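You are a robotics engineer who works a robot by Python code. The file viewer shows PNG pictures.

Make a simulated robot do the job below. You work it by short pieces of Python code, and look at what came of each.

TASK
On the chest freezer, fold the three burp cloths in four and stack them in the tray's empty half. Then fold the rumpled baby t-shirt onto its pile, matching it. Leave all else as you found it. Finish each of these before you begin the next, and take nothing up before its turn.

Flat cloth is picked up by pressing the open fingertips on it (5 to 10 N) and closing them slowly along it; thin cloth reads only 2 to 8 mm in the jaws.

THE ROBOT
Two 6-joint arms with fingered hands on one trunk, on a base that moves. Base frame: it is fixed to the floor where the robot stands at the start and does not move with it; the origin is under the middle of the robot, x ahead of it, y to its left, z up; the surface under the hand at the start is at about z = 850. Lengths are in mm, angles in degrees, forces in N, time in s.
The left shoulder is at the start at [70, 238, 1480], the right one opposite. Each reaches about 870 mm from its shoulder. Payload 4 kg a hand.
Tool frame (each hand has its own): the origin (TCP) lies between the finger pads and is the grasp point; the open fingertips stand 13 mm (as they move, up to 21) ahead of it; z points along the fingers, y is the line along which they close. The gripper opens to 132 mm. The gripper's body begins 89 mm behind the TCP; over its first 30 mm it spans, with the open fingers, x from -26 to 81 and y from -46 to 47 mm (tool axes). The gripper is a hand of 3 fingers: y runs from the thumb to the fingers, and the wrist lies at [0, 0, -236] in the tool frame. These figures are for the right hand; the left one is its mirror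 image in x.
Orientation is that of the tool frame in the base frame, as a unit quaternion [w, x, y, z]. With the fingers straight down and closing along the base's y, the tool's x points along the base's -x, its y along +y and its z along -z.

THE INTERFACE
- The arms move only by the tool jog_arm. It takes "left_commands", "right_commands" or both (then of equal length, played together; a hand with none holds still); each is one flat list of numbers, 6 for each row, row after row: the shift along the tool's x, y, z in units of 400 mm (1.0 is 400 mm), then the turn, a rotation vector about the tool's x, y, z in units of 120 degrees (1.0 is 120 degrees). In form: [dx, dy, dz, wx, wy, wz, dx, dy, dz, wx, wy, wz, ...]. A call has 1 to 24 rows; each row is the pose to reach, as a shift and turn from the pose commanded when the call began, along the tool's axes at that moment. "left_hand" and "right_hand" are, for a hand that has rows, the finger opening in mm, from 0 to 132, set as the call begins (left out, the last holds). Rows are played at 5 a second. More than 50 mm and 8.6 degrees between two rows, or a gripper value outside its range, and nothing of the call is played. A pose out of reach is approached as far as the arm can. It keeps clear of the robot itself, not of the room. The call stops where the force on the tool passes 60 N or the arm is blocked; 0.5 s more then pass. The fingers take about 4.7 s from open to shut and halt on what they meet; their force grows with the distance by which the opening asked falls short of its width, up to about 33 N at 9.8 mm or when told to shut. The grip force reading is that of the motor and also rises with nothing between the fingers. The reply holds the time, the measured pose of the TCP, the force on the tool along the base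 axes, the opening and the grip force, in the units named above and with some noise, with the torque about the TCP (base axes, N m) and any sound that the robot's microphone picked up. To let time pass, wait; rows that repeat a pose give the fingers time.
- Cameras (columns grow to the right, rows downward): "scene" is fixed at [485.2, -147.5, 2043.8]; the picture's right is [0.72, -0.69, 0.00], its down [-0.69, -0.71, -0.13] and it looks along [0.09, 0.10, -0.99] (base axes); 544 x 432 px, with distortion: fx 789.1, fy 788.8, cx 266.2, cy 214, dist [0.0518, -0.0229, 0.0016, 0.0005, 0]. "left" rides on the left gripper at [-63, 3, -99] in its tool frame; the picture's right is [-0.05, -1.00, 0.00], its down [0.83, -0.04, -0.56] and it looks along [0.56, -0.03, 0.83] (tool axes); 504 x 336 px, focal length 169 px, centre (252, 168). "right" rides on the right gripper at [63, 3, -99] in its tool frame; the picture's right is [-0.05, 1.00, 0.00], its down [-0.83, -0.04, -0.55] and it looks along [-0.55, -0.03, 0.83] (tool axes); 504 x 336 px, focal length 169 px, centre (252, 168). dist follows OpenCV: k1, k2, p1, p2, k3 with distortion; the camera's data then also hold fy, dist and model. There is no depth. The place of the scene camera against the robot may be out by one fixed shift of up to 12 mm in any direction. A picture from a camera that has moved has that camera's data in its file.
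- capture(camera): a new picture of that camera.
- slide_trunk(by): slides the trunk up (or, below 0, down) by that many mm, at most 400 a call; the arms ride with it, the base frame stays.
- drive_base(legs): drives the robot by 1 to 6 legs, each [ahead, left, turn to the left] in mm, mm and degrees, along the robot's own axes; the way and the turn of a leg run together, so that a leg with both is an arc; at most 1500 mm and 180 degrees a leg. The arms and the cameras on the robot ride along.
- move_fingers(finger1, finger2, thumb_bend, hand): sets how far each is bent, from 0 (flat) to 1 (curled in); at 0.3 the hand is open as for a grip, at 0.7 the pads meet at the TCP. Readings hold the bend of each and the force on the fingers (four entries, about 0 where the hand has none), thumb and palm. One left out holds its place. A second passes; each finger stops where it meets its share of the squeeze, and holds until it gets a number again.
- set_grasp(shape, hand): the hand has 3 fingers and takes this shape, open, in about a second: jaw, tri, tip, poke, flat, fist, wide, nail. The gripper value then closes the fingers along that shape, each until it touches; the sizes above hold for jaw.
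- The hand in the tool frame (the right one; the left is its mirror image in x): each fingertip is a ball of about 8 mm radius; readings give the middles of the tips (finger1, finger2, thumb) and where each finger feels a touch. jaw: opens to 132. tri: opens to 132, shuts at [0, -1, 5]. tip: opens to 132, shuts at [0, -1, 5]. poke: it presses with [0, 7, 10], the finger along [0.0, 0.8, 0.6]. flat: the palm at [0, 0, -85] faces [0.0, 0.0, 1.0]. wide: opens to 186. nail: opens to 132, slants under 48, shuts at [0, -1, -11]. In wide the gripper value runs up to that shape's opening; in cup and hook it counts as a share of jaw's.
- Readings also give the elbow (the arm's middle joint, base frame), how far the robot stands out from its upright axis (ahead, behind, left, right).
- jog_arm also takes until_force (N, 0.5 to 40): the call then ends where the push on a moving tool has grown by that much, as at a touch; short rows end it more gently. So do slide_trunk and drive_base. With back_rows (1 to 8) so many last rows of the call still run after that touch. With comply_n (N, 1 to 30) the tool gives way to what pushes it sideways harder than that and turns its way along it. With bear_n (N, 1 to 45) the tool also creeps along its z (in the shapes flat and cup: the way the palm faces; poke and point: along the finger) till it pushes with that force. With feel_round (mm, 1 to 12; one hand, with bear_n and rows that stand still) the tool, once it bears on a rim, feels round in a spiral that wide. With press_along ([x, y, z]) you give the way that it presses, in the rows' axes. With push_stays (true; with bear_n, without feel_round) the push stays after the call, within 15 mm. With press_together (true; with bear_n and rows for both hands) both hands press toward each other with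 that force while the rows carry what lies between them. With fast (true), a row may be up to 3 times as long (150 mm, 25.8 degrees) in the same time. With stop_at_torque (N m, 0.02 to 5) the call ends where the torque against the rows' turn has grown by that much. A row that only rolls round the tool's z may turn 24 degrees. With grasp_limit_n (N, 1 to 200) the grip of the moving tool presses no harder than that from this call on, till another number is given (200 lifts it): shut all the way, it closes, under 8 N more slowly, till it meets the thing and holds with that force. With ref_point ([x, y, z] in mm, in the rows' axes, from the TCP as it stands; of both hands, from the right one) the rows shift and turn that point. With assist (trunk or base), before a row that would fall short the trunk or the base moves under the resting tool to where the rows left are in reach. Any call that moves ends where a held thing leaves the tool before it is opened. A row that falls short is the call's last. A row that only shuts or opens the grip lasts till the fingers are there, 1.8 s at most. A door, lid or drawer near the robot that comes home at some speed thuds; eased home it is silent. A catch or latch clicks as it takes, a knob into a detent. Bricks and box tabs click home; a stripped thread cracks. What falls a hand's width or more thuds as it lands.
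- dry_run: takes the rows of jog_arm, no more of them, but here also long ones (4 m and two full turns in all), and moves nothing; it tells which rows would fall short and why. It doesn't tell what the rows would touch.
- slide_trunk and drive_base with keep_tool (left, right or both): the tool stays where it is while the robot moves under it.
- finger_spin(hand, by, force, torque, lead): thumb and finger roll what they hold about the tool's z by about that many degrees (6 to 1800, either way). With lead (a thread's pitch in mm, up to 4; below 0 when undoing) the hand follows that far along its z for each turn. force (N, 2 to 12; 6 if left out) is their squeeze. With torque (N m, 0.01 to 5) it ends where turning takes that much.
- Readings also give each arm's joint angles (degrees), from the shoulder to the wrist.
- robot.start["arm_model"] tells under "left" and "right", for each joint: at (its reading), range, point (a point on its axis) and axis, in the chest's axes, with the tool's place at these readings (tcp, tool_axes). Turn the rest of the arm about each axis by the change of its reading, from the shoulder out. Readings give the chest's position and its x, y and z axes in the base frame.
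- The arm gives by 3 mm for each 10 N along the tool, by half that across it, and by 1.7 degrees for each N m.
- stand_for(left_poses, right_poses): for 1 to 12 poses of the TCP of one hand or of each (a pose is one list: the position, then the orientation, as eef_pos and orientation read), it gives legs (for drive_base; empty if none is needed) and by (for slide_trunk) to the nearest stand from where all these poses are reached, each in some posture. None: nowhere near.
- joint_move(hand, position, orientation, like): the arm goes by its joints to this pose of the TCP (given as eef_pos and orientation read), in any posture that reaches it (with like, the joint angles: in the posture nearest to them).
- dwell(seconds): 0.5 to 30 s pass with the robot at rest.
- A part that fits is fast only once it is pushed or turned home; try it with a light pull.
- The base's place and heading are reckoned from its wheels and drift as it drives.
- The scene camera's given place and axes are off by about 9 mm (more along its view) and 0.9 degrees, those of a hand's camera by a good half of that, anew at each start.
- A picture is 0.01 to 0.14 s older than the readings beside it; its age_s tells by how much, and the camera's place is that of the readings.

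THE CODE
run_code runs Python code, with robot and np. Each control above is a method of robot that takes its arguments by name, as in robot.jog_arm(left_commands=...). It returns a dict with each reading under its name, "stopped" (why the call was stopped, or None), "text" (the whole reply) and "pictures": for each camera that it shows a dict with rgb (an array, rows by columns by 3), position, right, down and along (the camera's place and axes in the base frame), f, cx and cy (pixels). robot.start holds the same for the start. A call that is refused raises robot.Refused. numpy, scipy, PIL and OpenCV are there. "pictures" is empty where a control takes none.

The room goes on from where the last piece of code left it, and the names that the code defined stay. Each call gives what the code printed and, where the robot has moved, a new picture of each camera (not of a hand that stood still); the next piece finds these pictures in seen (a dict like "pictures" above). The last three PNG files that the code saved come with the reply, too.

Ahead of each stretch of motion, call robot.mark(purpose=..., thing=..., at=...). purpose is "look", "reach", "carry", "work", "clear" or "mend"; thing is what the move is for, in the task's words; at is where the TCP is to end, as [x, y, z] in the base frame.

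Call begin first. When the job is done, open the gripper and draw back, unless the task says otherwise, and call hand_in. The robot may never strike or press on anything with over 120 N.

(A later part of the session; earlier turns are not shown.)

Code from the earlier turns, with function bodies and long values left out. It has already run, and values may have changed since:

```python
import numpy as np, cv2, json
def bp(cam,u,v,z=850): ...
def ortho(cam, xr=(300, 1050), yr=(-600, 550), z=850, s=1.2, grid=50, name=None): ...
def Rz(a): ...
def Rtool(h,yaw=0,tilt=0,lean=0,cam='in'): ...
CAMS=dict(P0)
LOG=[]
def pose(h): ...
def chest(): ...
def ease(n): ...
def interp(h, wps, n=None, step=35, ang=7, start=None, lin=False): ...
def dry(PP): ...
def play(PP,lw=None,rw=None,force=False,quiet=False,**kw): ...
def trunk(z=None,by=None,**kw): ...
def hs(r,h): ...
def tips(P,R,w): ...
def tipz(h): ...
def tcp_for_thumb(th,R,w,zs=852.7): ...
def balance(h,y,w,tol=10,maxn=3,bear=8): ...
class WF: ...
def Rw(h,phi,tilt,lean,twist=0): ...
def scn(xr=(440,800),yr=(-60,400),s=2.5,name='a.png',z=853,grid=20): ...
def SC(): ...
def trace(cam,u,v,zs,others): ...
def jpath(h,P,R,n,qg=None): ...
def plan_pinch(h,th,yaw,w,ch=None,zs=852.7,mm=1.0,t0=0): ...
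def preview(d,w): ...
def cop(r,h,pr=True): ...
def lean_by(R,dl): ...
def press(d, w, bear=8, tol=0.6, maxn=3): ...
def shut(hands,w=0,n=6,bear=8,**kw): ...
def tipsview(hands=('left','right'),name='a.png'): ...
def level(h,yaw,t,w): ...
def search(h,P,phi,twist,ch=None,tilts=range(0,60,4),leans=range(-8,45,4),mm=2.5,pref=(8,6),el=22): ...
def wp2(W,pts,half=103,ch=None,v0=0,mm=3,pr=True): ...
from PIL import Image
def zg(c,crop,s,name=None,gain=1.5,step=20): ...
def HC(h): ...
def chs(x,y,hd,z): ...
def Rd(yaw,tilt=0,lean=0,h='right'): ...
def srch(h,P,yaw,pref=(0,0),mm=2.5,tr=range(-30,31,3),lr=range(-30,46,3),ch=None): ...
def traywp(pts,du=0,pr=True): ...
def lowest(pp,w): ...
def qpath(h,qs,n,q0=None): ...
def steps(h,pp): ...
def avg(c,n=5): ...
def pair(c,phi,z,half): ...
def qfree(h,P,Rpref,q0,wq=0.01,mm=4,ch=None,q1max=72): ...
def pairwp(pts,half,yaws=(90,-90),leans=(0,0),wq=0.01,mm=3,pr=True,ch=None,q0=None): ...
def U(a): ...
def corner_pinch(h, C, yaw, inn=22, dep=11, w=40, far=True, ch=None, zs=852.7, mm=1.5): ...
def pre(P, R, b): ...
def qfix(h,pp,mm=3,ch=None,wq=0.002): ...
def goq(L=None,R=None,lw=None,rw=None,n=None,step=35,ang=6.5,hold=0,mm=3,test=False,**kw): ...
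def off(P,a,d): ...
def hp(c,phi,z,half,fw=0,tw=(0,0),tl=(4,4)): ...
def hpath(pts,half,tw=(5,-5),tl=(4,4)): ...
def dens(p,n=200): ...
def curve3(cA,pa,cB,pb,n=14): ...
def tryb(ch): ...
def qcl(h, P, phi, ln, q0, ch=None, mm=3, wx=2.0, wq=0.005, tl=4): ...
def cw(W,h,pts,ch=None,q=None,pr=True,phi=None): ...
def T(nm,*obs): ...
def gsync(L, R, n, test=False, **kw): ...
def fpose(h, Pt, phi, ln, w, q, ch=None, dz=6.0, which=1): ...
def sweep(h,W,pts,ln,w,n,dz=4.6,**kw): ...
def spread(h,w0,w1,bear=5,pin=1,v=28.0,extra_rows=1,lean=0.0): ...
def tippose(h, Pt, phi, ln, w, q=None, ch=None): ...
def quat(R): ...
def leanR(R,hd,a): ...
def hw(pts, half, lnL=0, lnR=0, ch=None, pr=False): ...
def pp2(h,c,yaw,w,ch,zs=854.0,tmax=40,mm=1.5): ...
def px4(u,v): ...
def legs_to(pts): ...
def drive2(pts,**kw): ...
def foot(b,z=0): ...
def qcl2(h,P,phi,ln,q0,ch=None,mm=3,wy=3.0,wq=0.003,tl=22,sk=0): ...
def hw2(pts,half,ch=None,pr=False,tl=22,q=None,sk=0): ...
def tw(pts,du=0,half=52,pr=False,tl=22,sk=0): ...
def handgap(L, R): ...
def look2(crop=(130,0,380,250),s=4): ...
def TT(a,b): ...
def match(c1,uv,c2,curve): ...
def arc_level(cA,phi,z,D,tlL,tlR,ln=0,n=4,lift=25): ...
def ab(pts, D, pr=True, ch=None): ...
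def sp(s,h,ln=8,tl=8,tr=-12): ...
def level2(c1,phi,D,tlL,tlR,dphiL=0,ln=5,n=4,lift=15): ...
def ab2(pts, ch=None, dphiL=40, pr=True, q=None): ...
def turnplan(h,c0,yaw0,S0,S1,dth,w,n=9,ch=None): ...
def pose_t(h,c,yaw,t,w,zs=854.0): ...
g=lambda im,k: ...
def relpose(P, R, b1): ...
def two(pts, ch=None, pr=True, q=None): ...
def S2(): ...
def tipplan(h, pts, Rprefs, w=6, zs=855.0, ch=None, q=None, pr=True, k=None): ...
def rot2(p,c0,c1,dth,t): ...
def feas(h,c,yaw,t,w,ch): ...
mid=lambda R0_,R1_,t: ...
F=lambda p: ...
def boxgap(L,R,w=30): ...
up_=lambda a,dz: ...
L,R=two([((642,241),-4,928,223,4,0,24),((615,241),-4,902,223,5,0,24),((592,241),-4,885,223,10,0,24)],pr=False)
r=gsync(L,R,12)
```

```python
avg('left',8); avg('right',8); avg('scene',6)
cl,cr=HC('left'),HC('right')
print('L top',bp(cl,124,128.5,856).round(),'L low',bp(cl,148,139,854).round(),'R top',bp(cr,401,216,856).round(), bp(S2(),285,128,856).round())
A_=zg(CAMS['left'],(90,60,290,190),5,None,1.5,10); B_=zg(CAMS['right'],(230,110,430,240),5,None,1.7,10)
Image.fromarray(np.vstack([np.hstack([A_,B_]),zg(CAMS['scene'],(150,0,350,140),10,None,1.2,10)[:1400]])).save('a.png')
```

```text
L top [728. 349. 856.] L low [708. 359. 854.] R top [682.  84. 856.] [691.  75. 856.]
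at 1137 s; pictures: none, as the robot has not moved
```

View /workdir/runs/start0/a.png

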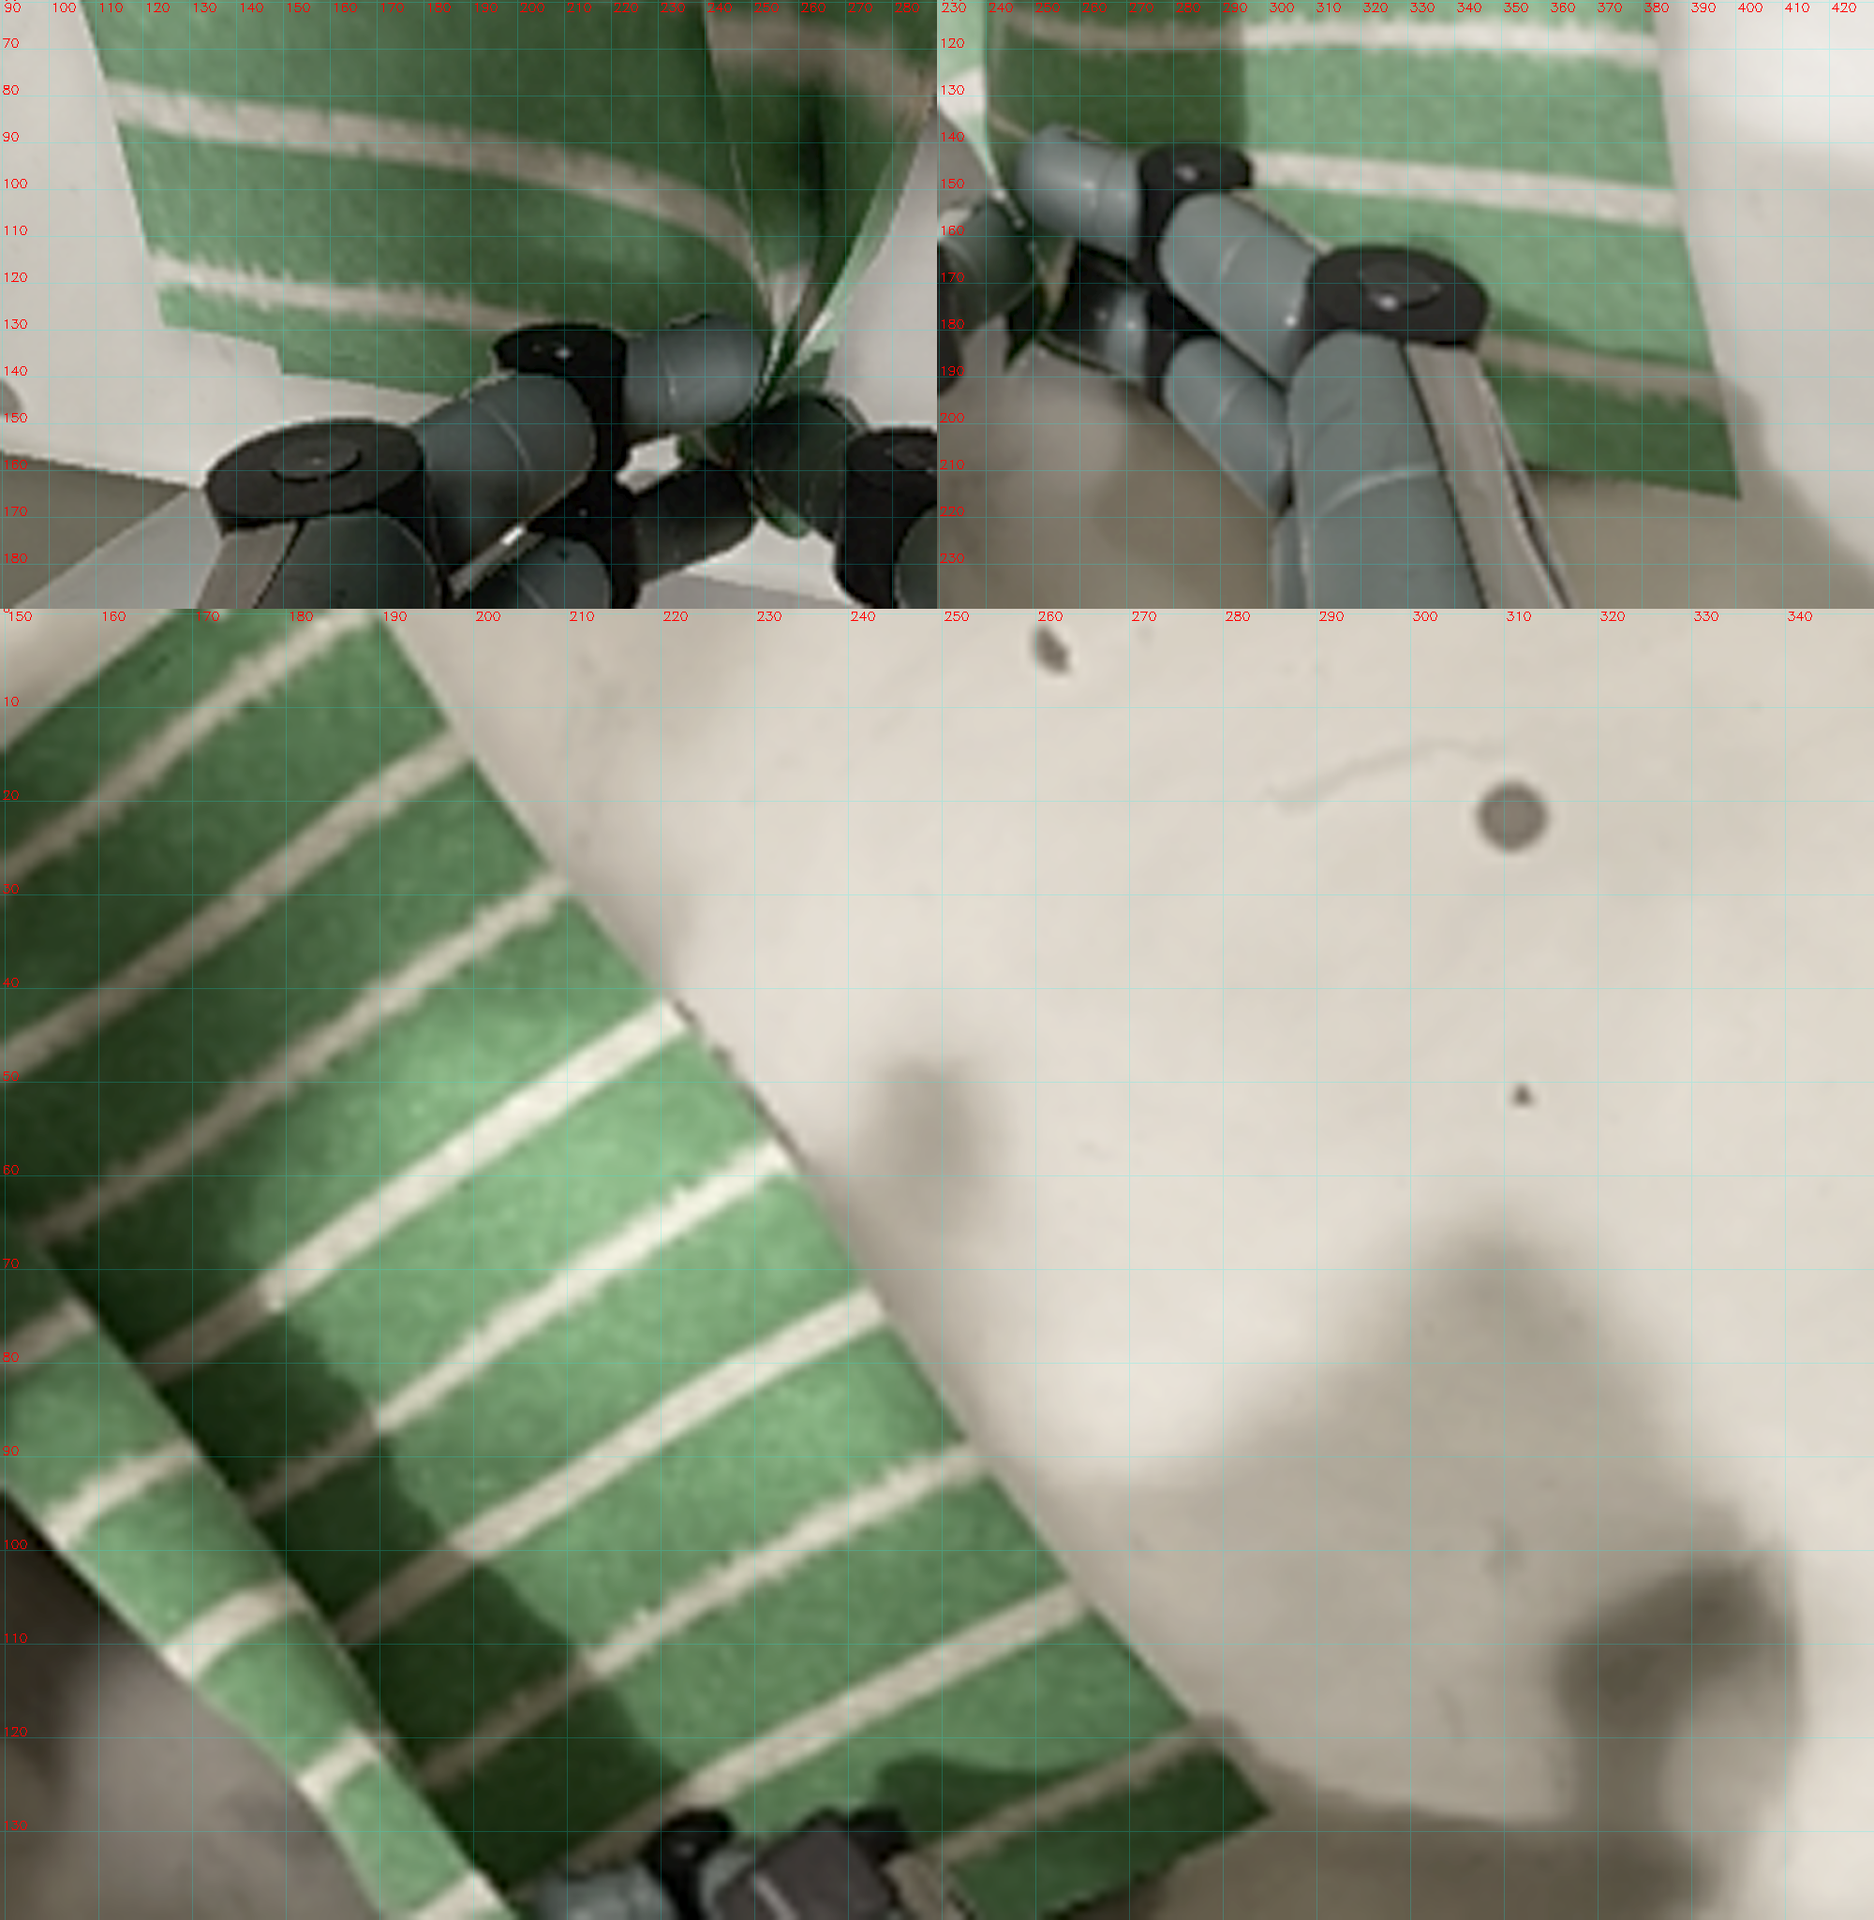

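```python
L,R=two([((583,241),-4,881,223,14,0,24),((572,241),-4,878,223,18,0,24)],pr=True)
L=[(p+[0,0,-3],r_) for p,r_ in L]
print(lowest(L,4),lowest(R,4))
r=gsync(L,R,7); hs(r,'left'); hs(r,'right')
avg('left',6); avg('right',6); avg('scene',6)
A_=zg(CAMS['left'],(90,60,290,190),5,None,1.5,10); B_=zg(CAMS['right'],(230,110,430,240),5,None,1.7,10)
Image.fromarray(np.vstack([np.hstack([A_,B_]),zg(CAMS['scene'],(90,0,340,160),8,None,1.2,10)])).save('a.png')
```

```text
[591. 352. 881.] [22, -6, 0, 82, 0, -91, -24] [ 0.24  0.   -0.97] | [575. 130. 881.] [1, -7, 0, 95, 40, -79, 26] [-0.07  0.76 -0.65]
[580. 352. 878.] [17, -5, 0, 87, 3, -88, -25] [ 0.31  0.   -0.95] | [564. 130. 878.] [-2, -7, 0, 96, 42, -77, 24] [-0.07  0.78 -0.62]
859.8612742665468 856.5142533741678
dist [223, 223, 223, 223, 223, 223, 223] (np.float64(3.8), np.float64(1.4)) (np.float64(3.8), np.float64(1.2)) low 860 857
NOTE ["left joints allow a turn about the tool's z of: [140.0, -190.0]", "right joints allow a turn about the tool's z of: [140.0, -190.0]"]
t 1139.2 stopped None
  left [580.0, 352.4, 875.4] F [0.3, -0.6, 1.0] w 5.9 gf 15.1 q [16.3, -4.4, 0.0, 88.2, 3.5, -87.8, -24.6]
  right [563.6, 129.8, 878.8] F [0.2, 1.3, -0.5] w 5.5 gf 15.0 q [-1.9, -7.6, 0.0, 96.8, 41.1, -77.7, 23.9]
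left [580.0, 352.4, 875.4] F [0.3, -0.6, 1.0] w 5.9 gf 15.1 ff [0.1, 0.0, 0.1, 0.0, 0.0, 0.0] tips [[-11.8, 7.6, 3.8], [12.3, 6.7, 3.3], [0.2, -6.9, 2.2]] touch None
right [563.6, 129.8, 878.8] F [0.2, 1.3, -0.5] w 5.5 gf 15.0 ff [0.1, 0.0, 0.0, 0.0, 0.0, 0.0] tips [[12.4, 6.4, 3.4], [-11.4, 8.0, 2.7], [-0.1, -5.5, 1.2]] touch None
at 1139 s; pictures: scene, right, left, a.png
```

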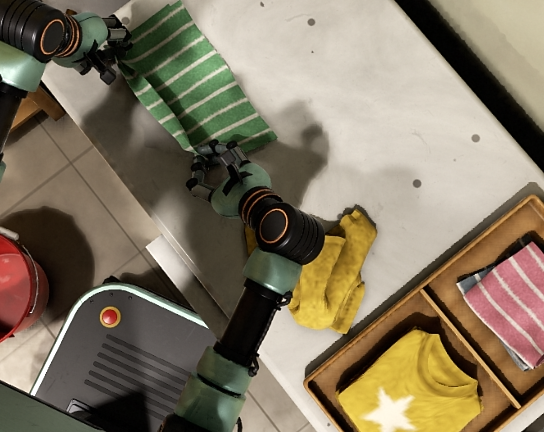

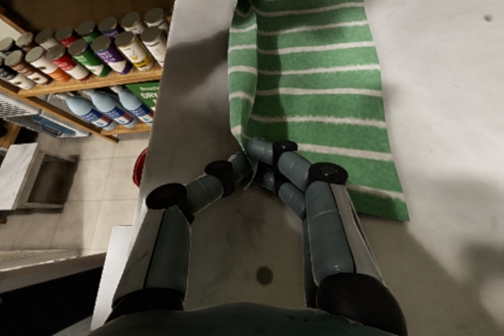

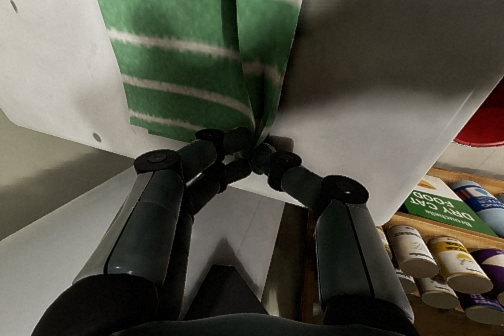

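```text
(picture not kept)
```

```python
def hc(c,h):
    c=dict(c)
    if h=='left': c['cx']+=2; c['cy']-=5
    else: c['cx']-=2
    return c
sel={}
for n,c,s in LOG[-120:]:
    if abs(s['time_s']-1125.0)<0.2: sel[n]=(c,s)
print(sel.keys())
cl0=hc(sel['left'][0],'left'); cr0=hc(sel['right'][0],'right'); s=sel['left'][1]
for nm,c,P,uvs in [('L',cl0,s['left_eef_pos'],[(431,175),(87,157)]),('R',cr0,s['right_eef_pos'],[(97,200),(402,181)])]:
    for z in (851,854):
        print(nm,z,[(Rz(-13)@(bp(c,*uv,z)-P)).round()[:2].tolist() for uv in uvs])
sc0=dict(S2()); sc0['rgb']=sel['scene'][0]['rgb']
Image.fromarray(np.hstack([ortho(c,xr=(480,880),yr=(30,400),z=853,s=1.75,grid=20) for c in (cl0,sc0,cr0)])).save('a.png')
```

```text
dict_keys(['scene', 'left', 'right'])
L 851 [[-144.0, 17.0], [131.0, 13.0]]
L 854 [[-140.0, 14.0], [128.0, 11.0]]
R 851 [[-129.0, -26.0], [126.0, -32.0]]
R 854 [[-126.0, -24.0], [122.0, -30.0]]
at 1139 s; pictures: a.png
```

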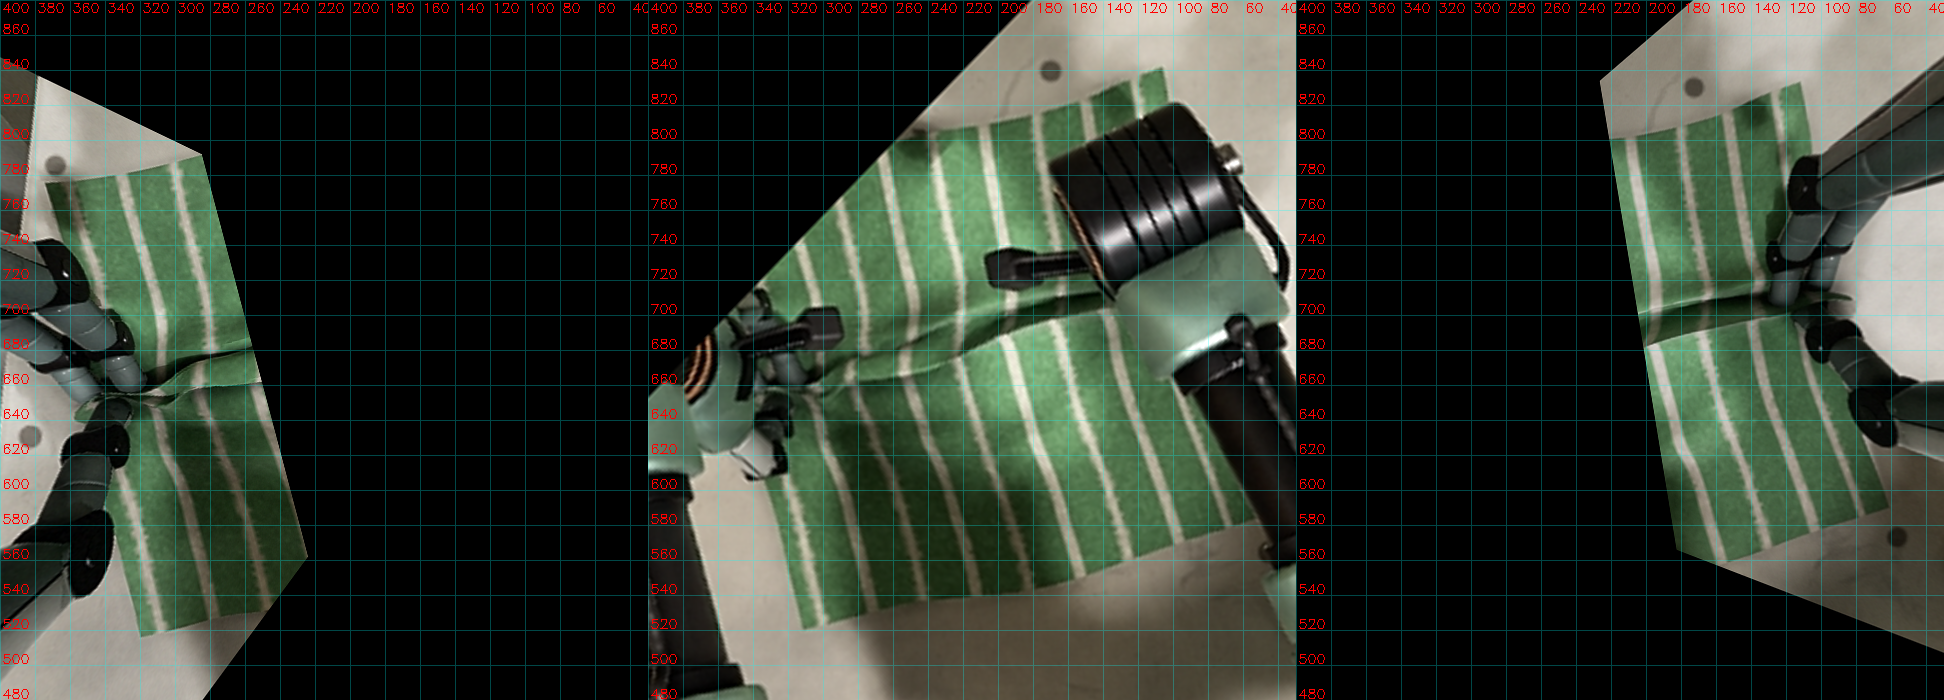

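```python
robot.mark(purpose='mend',thing='green burp cloth: first fold, layers 20 mm apart',at=[690.,241.,974.])
L,R=two([((600,241),-4,908,223,8,0,24),((660,241),-4,972,223,5,0,24),((712,241),-2,1014,223,9,0,24),((756,241),0,1014,223,13,0,24)],pr=True)
r=gsync(L,R,16,quiet=True)
avg('left',3); avg('right',3); A0=np.hstack([zg(CAMS[h],(150,0,350,200),4,None,1.5) for h in('left','right')])
L,R=two([((753,241),0,1003,223,12,0,24),((738,241),-1,995,223,10,0,24),((714,241),-2,987,223,7,0,24),((688,241),-4,974,223,5,0,24)],pr=False)
r=gsync(L,R,12); hs(r,'left'); hs(r,'right')
avg('left',6); avg('right',6); A1=np.hstack([zg(CAMS[h],(150,0,350,200),4,None,1.5) for h in('left','right')])
Image.fromarray(np.vstack([A0,A1])).save('a.png')
avg('scene',4); Image.fromarray(zg(CAMS['scene'],(130,0,340,120),8,None,1.3,10)).save('b.png')
```

```text
[608. 352. 908.] [30, -8, 0, 75, -4, -97, -23] [ 0.14  0.   -0.99] | [592. 130. 908.] [7, -7, 0, 94, 37, -87, 33] [-0.12  0.71 -0.69]
[668. 352. 972.] [47, -9, 0, 57, -5, -100, -20] [ 0.09  0.   -1.  ] | [652. 130. 972.] [25, -8, 0, 88, 25, -103, 39] [-0.14  0.53 -0.83]
[ 716.  352. 1014.] [57, -10, 0, 45, -3, -94, -16] [ 0.16  0.   -0.99] | [ 708.  130. 1014.] [32, -10, 0, 87, 14, -102, 32] [ 0.06  0.46 -0.89]
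[ 756.  352. 1014.] [66, -10, 0, 28, -1, -81, -13] [ 0.24  0.   -0.97] | [ 756.  129. 1014.] [35, -10, 0, 81, 8, -95, 25] [ 0.21  0.41 -0.89]
dist [223, 223, 223, 223, 223, 223, 223, 223, 223, 223, 223, 223, 223, 223, 223, 223] (np.float64(19.6), np.float64(3.3)) (np.float64(20.9), np.float64(4.3)) low 868 863
dist [223, 223, 223, 223, 223, 223, 223, 223, 223, 223, 223, 223] (np.float64(8.2), np.float64(1.3)) (np.float64(9.3), np.float64(2.2)) low 961 955
NOTE ["left joints allow a turn about the tool's z of: [150.0, -190.0]", "right joints allow a turn about the tool's z of: [130.0, -200.0]"]
t 1147.3 stopped None
  left [694.9, 352.8, 973.9] F [0.1, 0.1, 0.4] w 5.9 gf 14.6 q [53.4, -9.6, 0.0, 46.5, -4.0, -95.4, -18.5]
  right [679.7, 129.9, 974.6] F [0.0, 0.7, -1.3] w 5.1 gf 15.1 q [27.4, -9.3, 0.0, 86.3, 19.8, -102.0, 36.2]
left [694.9, 352.8, 973.9] F [0.1, 0.1, 0.4] w 5.9 gf 14.6 ff [0.0, 0.1, 0.0, 0.0, 0.1, 0.0] tips [[-11.8, 7.6, 3.8], [12.3, 6.7, 3.3], [0.2, -6.9, 2.2]] touch None
right [679.7, 129.9, 974.6] F [0.0, 0.7, -1.3] w 5.1 gf 15.1 ff [0.1, 0.0, 0.0, 0.1, 0.1, 0.0] tips [[12.4, 6.4, 3.4], [-11.3, 6.7, 3.9], [-0.1, -5.5, 1.2]] touch None
at 1147 s; pictures: scene, right, left, a.png, b.png
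```

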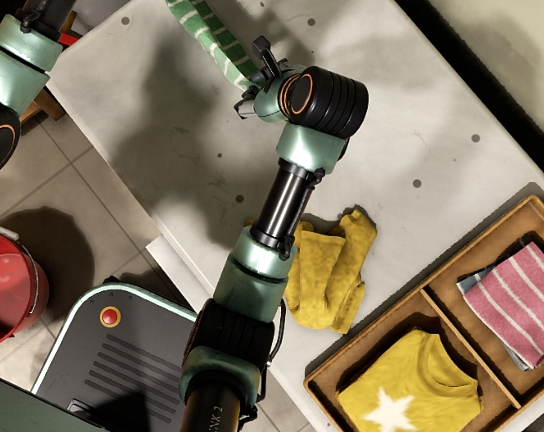

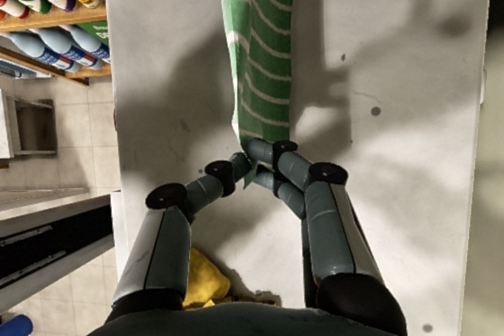

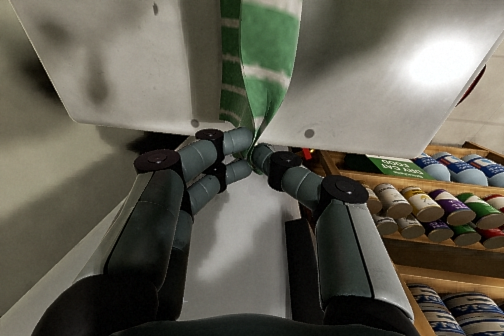

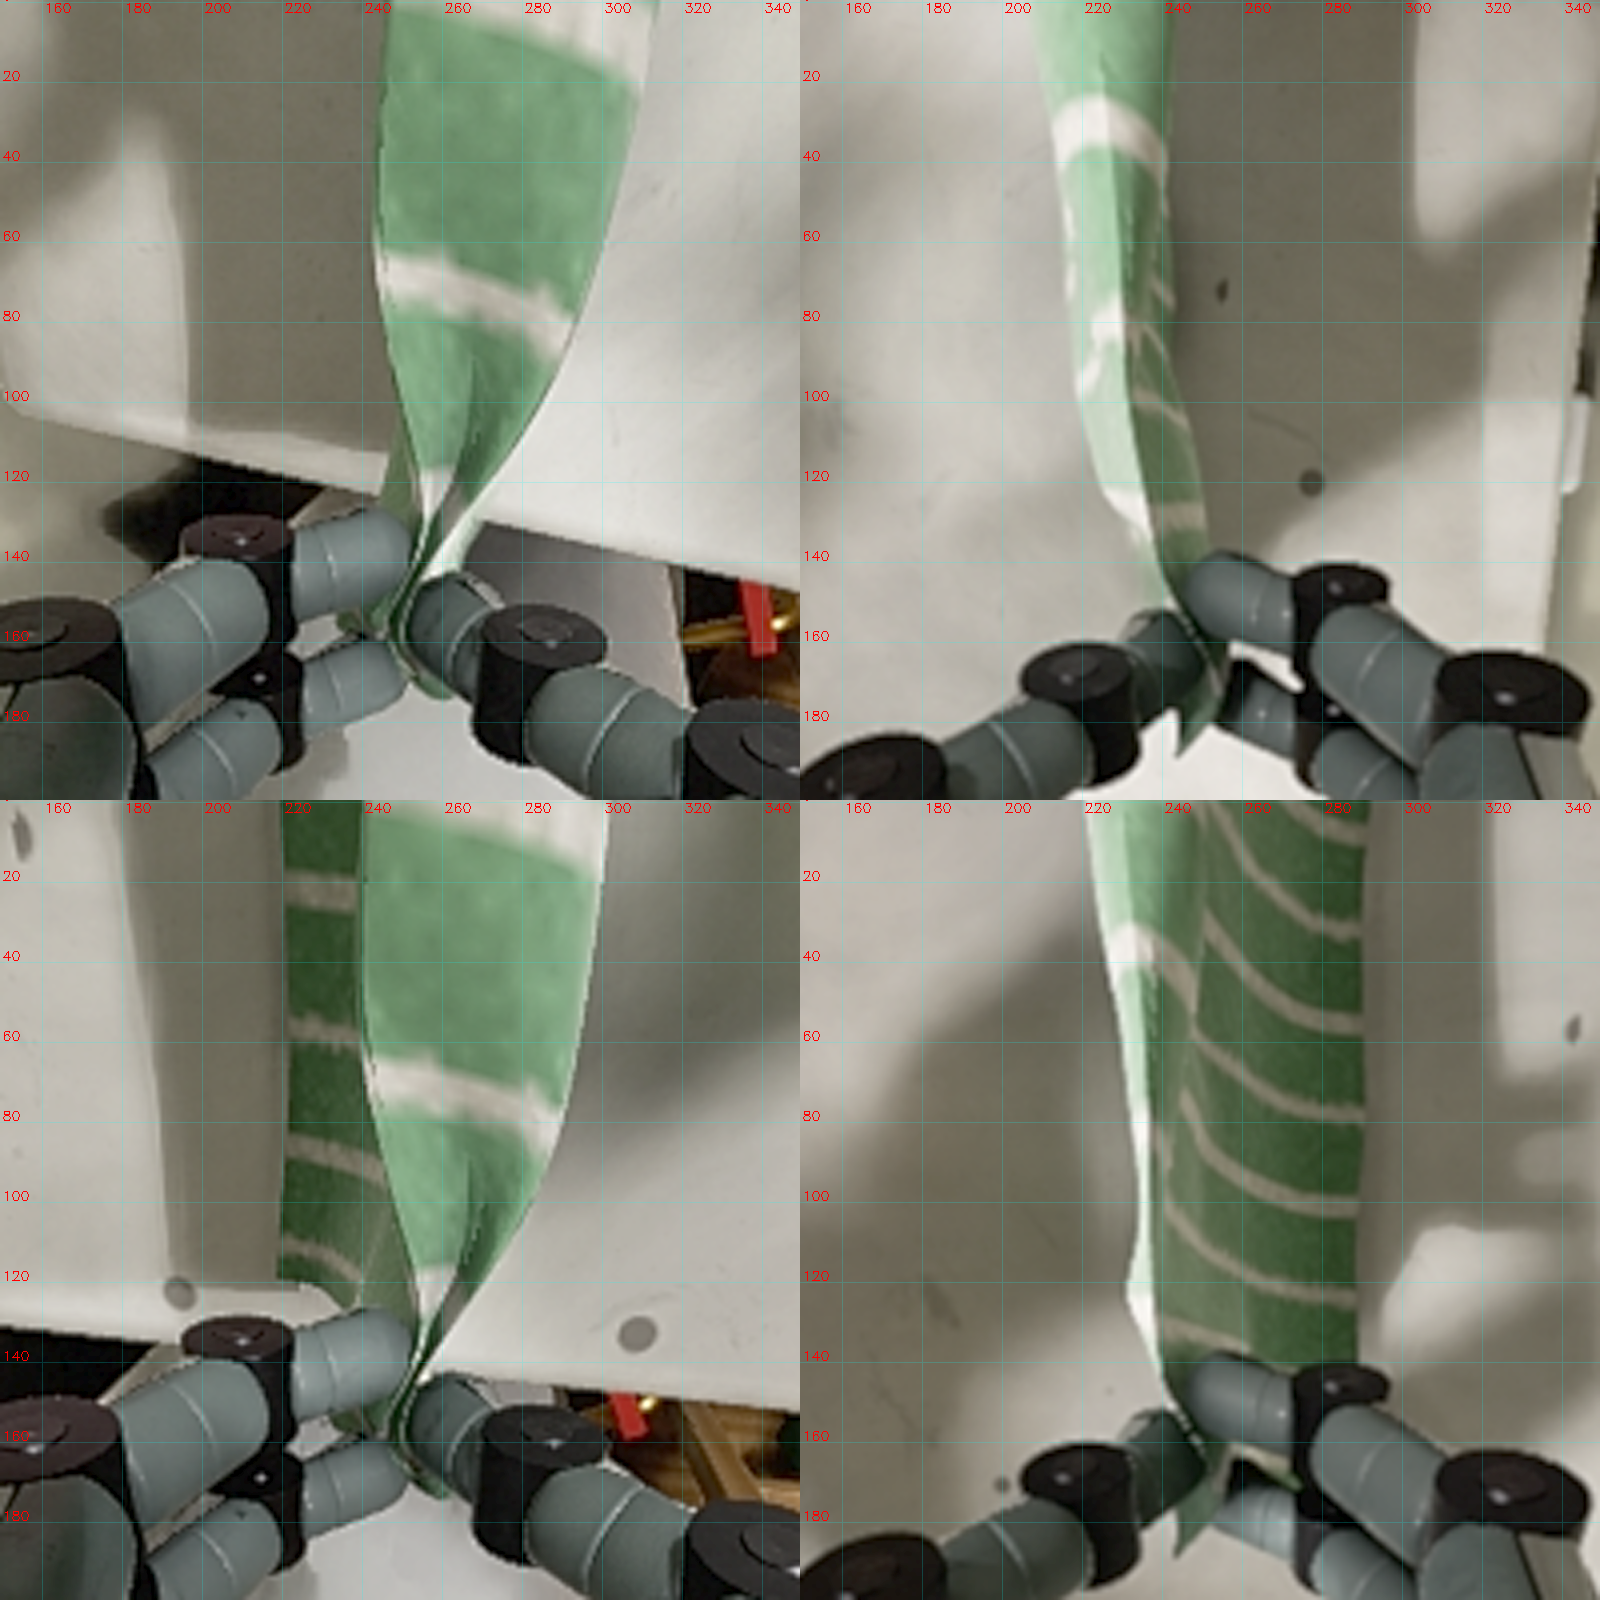

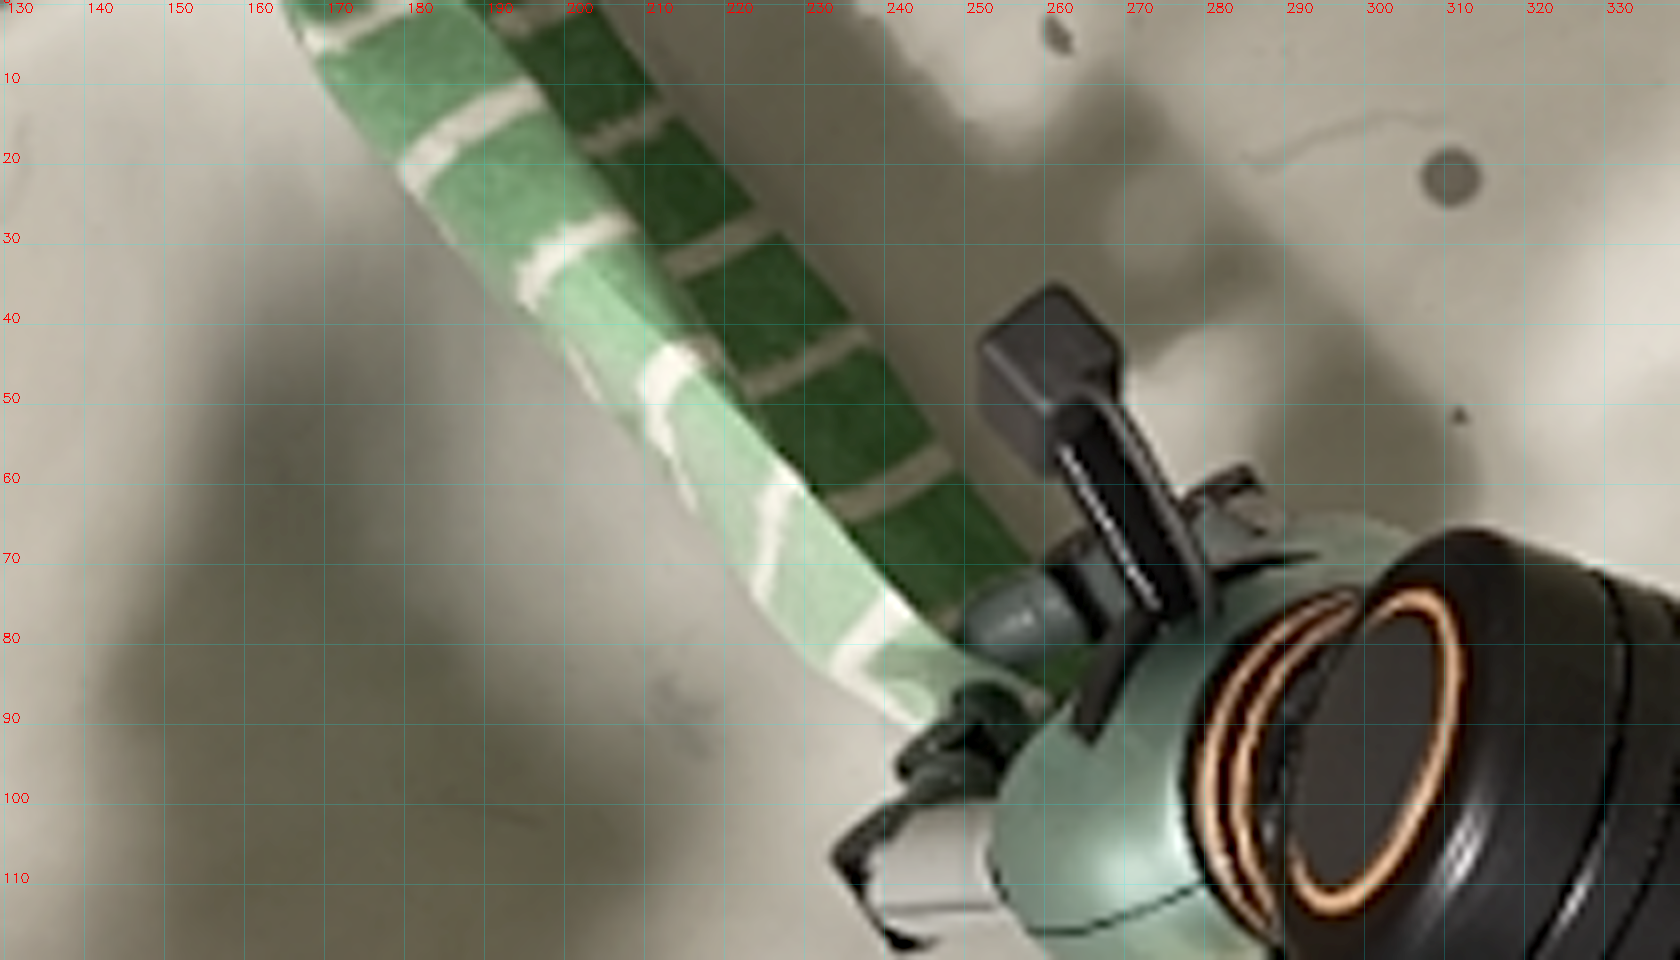

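```python
robot.mark(purpose='work',thing='green burp cloth: first fold',at=[598.,241.,882.])
L,R=two([((662,241),-4,950,223,4,0,24),((636,241),-4,922,223,4,0,24),((612,241),-4,898,223,6,0,24),((596,241),-4,882,223,12,0,24)],pr=False)
r=gsync(L,R,14); hs(r,'left'); hs(r,'right')
avg('left',6); avg('right',6); avg('scene',6)
A_=zg(CAMS['left'],(90,60,290,190),5,None,1.5,10); B_=zg(CAMS['right'],(230,110,430,240),5,None,1.7,10)
Image.fromarray(np.vstack([np.hstack([A_,B_]),zg(CAMS['scene'],(90,0,340,160),8,None,1.2,10)])).save('a.png')
```

```text
dist [223, 223, 223, 223, 223, 223, 223, 223, 223, 223, 223, 223, 223, 223] (np.float64(11.6), np.float64(2.3)) (np.float64(11.6), np.float64(2.8)) low 868 861
NOTE ["left joints allow a turn about the tool's z of: [140.0, -190.0]", "right joints allow a turn about the tool's z of: [140.0, -200.0]"]
t 1151.3 stopped None
  left [604.4, 352.1, 882.3] F [0.3, -0.3, 0.0] w 5.9 gf 14.9 q [25.2, -6.7, 0.0, 77.6, -1.4, -91.9, -23.6]
  right [588.1, 128.8, 882.2] F [0.3, 1.1, -0.5] w 5.1 gf 14.7 q [3.5, -7.1, 0.0, 93.9, 37.3, -81.5, 27.1]
left [604.4, 352.1, 882.3] F [0.3, -0.3, 0.0] w 5.9 gf 14.9 ff [0.1, 0.0, 0.0, 0.1, 0.1, 0.0] tips [[-11.8, 7.6, 3.8], [12.3, 6.7, 3.3], [0.2, -6.9, 2.2]] touch None
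right [588.1, 128.8, 882.2] F [0.3, 1.1, -0.5] w 5.1 gf 14.7 ff [0.1, 0.1, 0.0, 0.0, 0.0, 0.1] tips [[12.4, 6.4, 3.4], [-11.3, 6.7, 3.9], [-0.1, -5.5, 1.2]] touch None
at 1151 s; pictures: scene, right, left, a.png
```

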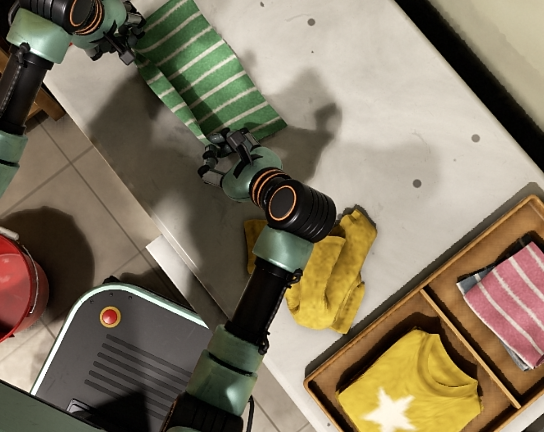

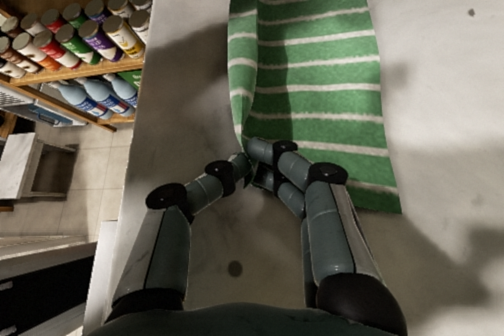

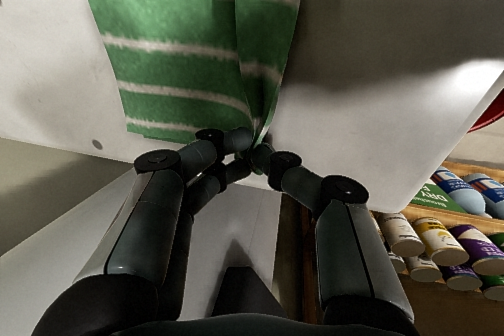

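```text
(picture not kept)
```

```python
robot.mark(purpose='clear',thing='green burp cloth',at=[625.,236.,960.])
PL,RL=pose('left'); PR,RR=pose('right')
r=play({'left':[(PL+[0,0,k],RL) for k in (0,0,0,1,2,4)],'right':[(PR+[0,0,k],RR) for k in (0,0,1,2,4,6)]},lw=32,rw=32,quiet=True)
L,R=two([((600,241),0,915,226,8,0,26),((625,236),8,955,236,8,0,26)],pr=False)
r=gsync(L,R,7)
avg('left',6); avg('right',6); avg('scene',6)
Image.fromarray(np.hstack([g(ortho(c,xr=(520,780),yr=(50,400),s=1.9,grid=20,z=856),1.2) for c in (HC('left'),S2(),HC('right'))])).save('a.png')
```

```text
dist [224, 225, 227, 228, 231, 234, 236] (np.float64(12.6), np.float64(2.5)) (np.float64(15.2), np.float64(4.0)) low 882 876
NOTE ["left joints allow a turn about the tool's z of: [160.0, -180.0]", "right joints allow a turn about the tool's z of: [150.0, -190.0]"]
t 1155.5 stopped None
  left [608.5, 353.1, 954.8] F [0.2, 0.4, 0.4] w 32.1 gf 0.1 q [31.3, -9.1, 0.0, 81.7, -6.8, -105.0, -11.5]
  right [641.3, 118.9, 954.9] F [0.2, 1.0, -0.8] w 31.9 gf 0.1 q [17.8, -7.2, 0.0, 94.4, 27.7, -98.8, 22.0]
at 1155 s; pictures: scene, right, left, a.png
```

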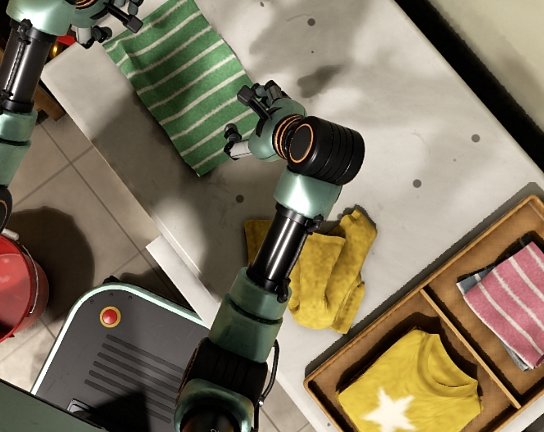

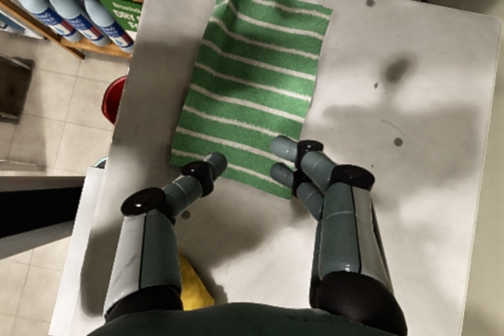

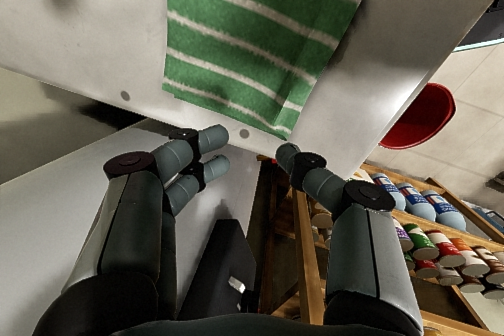

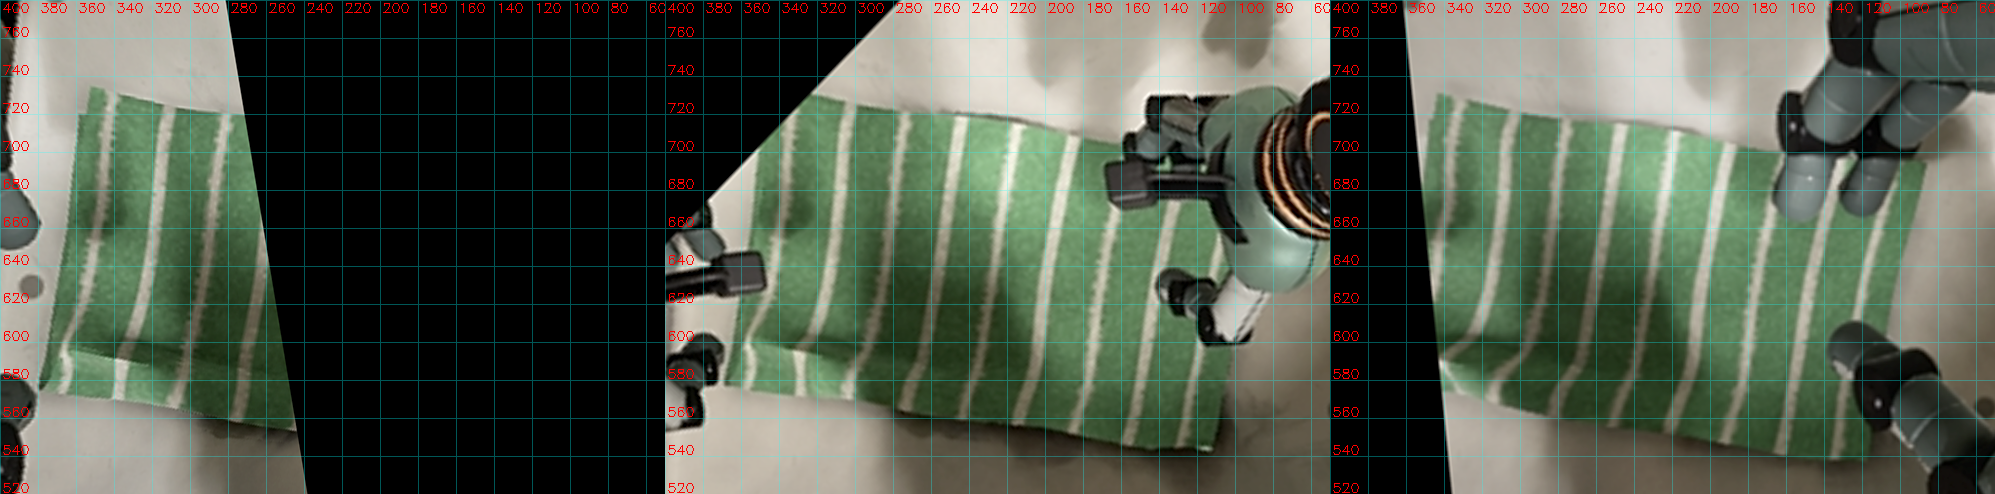

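```python
c0=np.array([637,232.]); c1=np.array([650,229.]); dth=-46; tt=np.r_[0,ease(13)]
Lp=tipplan('left',[rot2((673,335),c0,c1,dth,t) for t in tt],[Rtool('left',12+0*t,5+15*t,20+4*t) for t in tt],w=32,zs=854.5,pr=False)
Rp=tipplan('right',[rot2((603,123),c0,c1,dth,t) for t in tt],[Rtool('right',19-0*t,38+8*t,0) for t in tt],w=32,zs=854.5,pr=False)
print([tips(p,r_,32)[:,2].argmin() for p,r_ in Lp],[tips(p,r_,32)[:,2].argmin() for p,r_ in Rp],[round(handgap(a,b)) for a,b in zip(Lp,Rp)])
print([np.round(np.sort(tips(p,r_,32)[:,2])[:2],1).tolist() for p,r_ in Rp[::4]],[np.round(np.sort(tips(p,r_,32)[:,2])[:2],1).tolist() for p,r_ in Lp[::4]])
print(dry({'left':Lp,'right':Rp})['text'][:200])
for yaw in (35,37):
    a,b=pair(c1,yaw,0,44); print(a,b,feas('left',a,yaw,24,64,chest()),feas('right',b,yaw,24,64,chest()))
```

```text
[np.int64(2), np.int64(2), np.int64(2), np.int64(2), np.int64(2), np.int64(2), np.int64(2), np.int64(2), np.int64(2), np.int64(2), np.int64(2), np.int64(2), np.int64(2), np.int64(2)] [np.int64(1), np.int64(1), np.int64(1), np.int64(1), np.int64(1), np.int64(1), np.int64(1), np.int64(1), np.int64(1), np.int64(1), np.int64(1), np.int64(1), np.int64(1), np.int64(1)] [126, 127, 129, 132, 135, 139, 143, 146, 148, 150, 148, 146, 144, 143]
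[[862.5, 872.1], [862.5, 872.7], [862.5, 874.1], [862.5, 875.1]] [[862.5, 877.3], [862.5, 877.4], [862.5, 877.6], [862.5, 880.3]]
every row is in reach
left fingertips at the last pose, as now bent (base frame): [[792.0, 273.0, 888.0], [791.0, 296.0, 881.0], [749.0, 274.0, 863.0]]
right fingertips at the last pose, as now bent (
[624.7626368  265.04268995   0.        ] [675.2373632  192.95731005   0.        ] (2.4, 72) (2.3, 38)
[623.52013898 264.13996244   0.        ] [676.47986102 193.86003756   0.        ] (1.7, 73) (2.9, 35)
at 1155 s; pictures: scene
```

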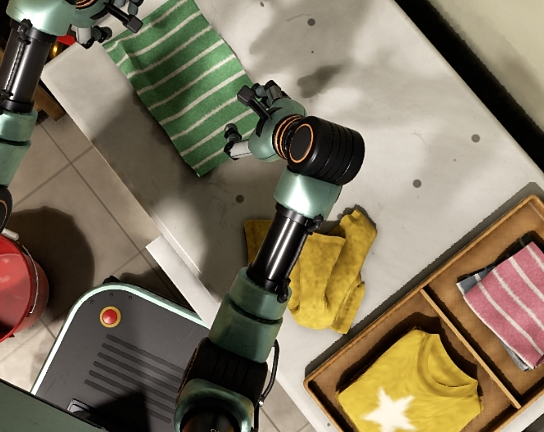

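```python
robot.mark(purpose='reach',thing='green burp cloth',at=[float(x) for x in Lp[0][0]])
r=goq(L=[(Lp[0][0]+[0,0,14],Lp[0][1])],R=[(Rp[0][0]+[0,0,14],Rp[0][1])],quiet=True,step=25)
r=play({'left':interp('left',[Lp[0]],3)+[Lp[0]]*2,'right':interp('right',[Rp[0]],3)+[Rp[0]]*2},quiet=True,bear_n=4.5)
hs(r,'left'); hs(r,'right')
robot.mark(purpose='work',thing='green burp cloth: turn it for the second fold',at=[float(x) for x in Lp[-1][0]])
r=play({'left':Lp[1:],'right':Rp[1:]},bear_n=4.5)
hs(r,'left'); hs(r,'right')
avg('left',4); avg('right',4); avg('scene',4)
Image.fromarray(np.hstack([g(ortho(c,xr=(480,820),yr=(50,400),s=1.9,grid=20,z=856),1.2) for c in (HC('left'),S2(),HC('right'))])).save('a.png')
```

```text
left [694.6, 339.5, 874.0] F [-0.2, 0.3, 4.0] w 31.9 gf 0.1 ff [0.0, 0.0, 0.0, 0.0, 0.0, 0.0] tips [[-12.8, 24.6, 5.0], [12.5, 24.1, 5.6], [-0.1, -23.8, 3.7]] touch None
right [577.2, 123.8, 871.9] F [0.7, 0.5, 5.5] w 32.9 gf 0.1 ff [0.0, 1.1, 0.0, 0.0, 0.0, 0.1] tips [[12.4, 24.2, 4.6], [-12.4, 22.3, 3.2], [-0.1, -25.0, 4.0]] touch [None, [-15.7, 21.9, 14.5], None]
NOTE ["left joints allow a turn about the tool's z of: [150.0, -180.0]", "right joints allow a turn about the tool's z of: [170.0, -160.0]"]
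t 1161.7 stopped None
  left [767.8, 281.1, 878.1] F [0.4, 1.0, 1.1] w 31.7 gf 0.1 q [46.7, -10.1, 0.0, 34.1, 15.9, -55.5, -13.0]
  right [525.2, 168.2, 874.1] F [0.2, 0.6, 2.6] w 32.7 gf 0.2 q [8.1, -5.9, 0.0, 74.0, 62.1, -86.2, -4.6]
left [767.8, 281.1, 878.1] F [0.4, 1.0, 1.1] w 31.7 gf 0.1 ff [0.0, 0.0, 0.0, 0.1, 0.2, 0.0] tips [[-12.8, 24.6, 5.0], [12.5, 24.1, 5.6], [0.2, -25.3, 4.0]] touch None
right [525.2, 168.2, 874.1] F [0.2, 0.6, 2.6] w 32.7 gf 0.2 ff [0.1, 0.0, 0.1, 0.0, 0.1, 0.1] tips [[12.4, 24.2, 4.6], [-11.5, 24.2, 5.6], [-0.1, -25.0, 4.0]] touch None
at 1162 s; pictures: scene, right, left, a.png
```

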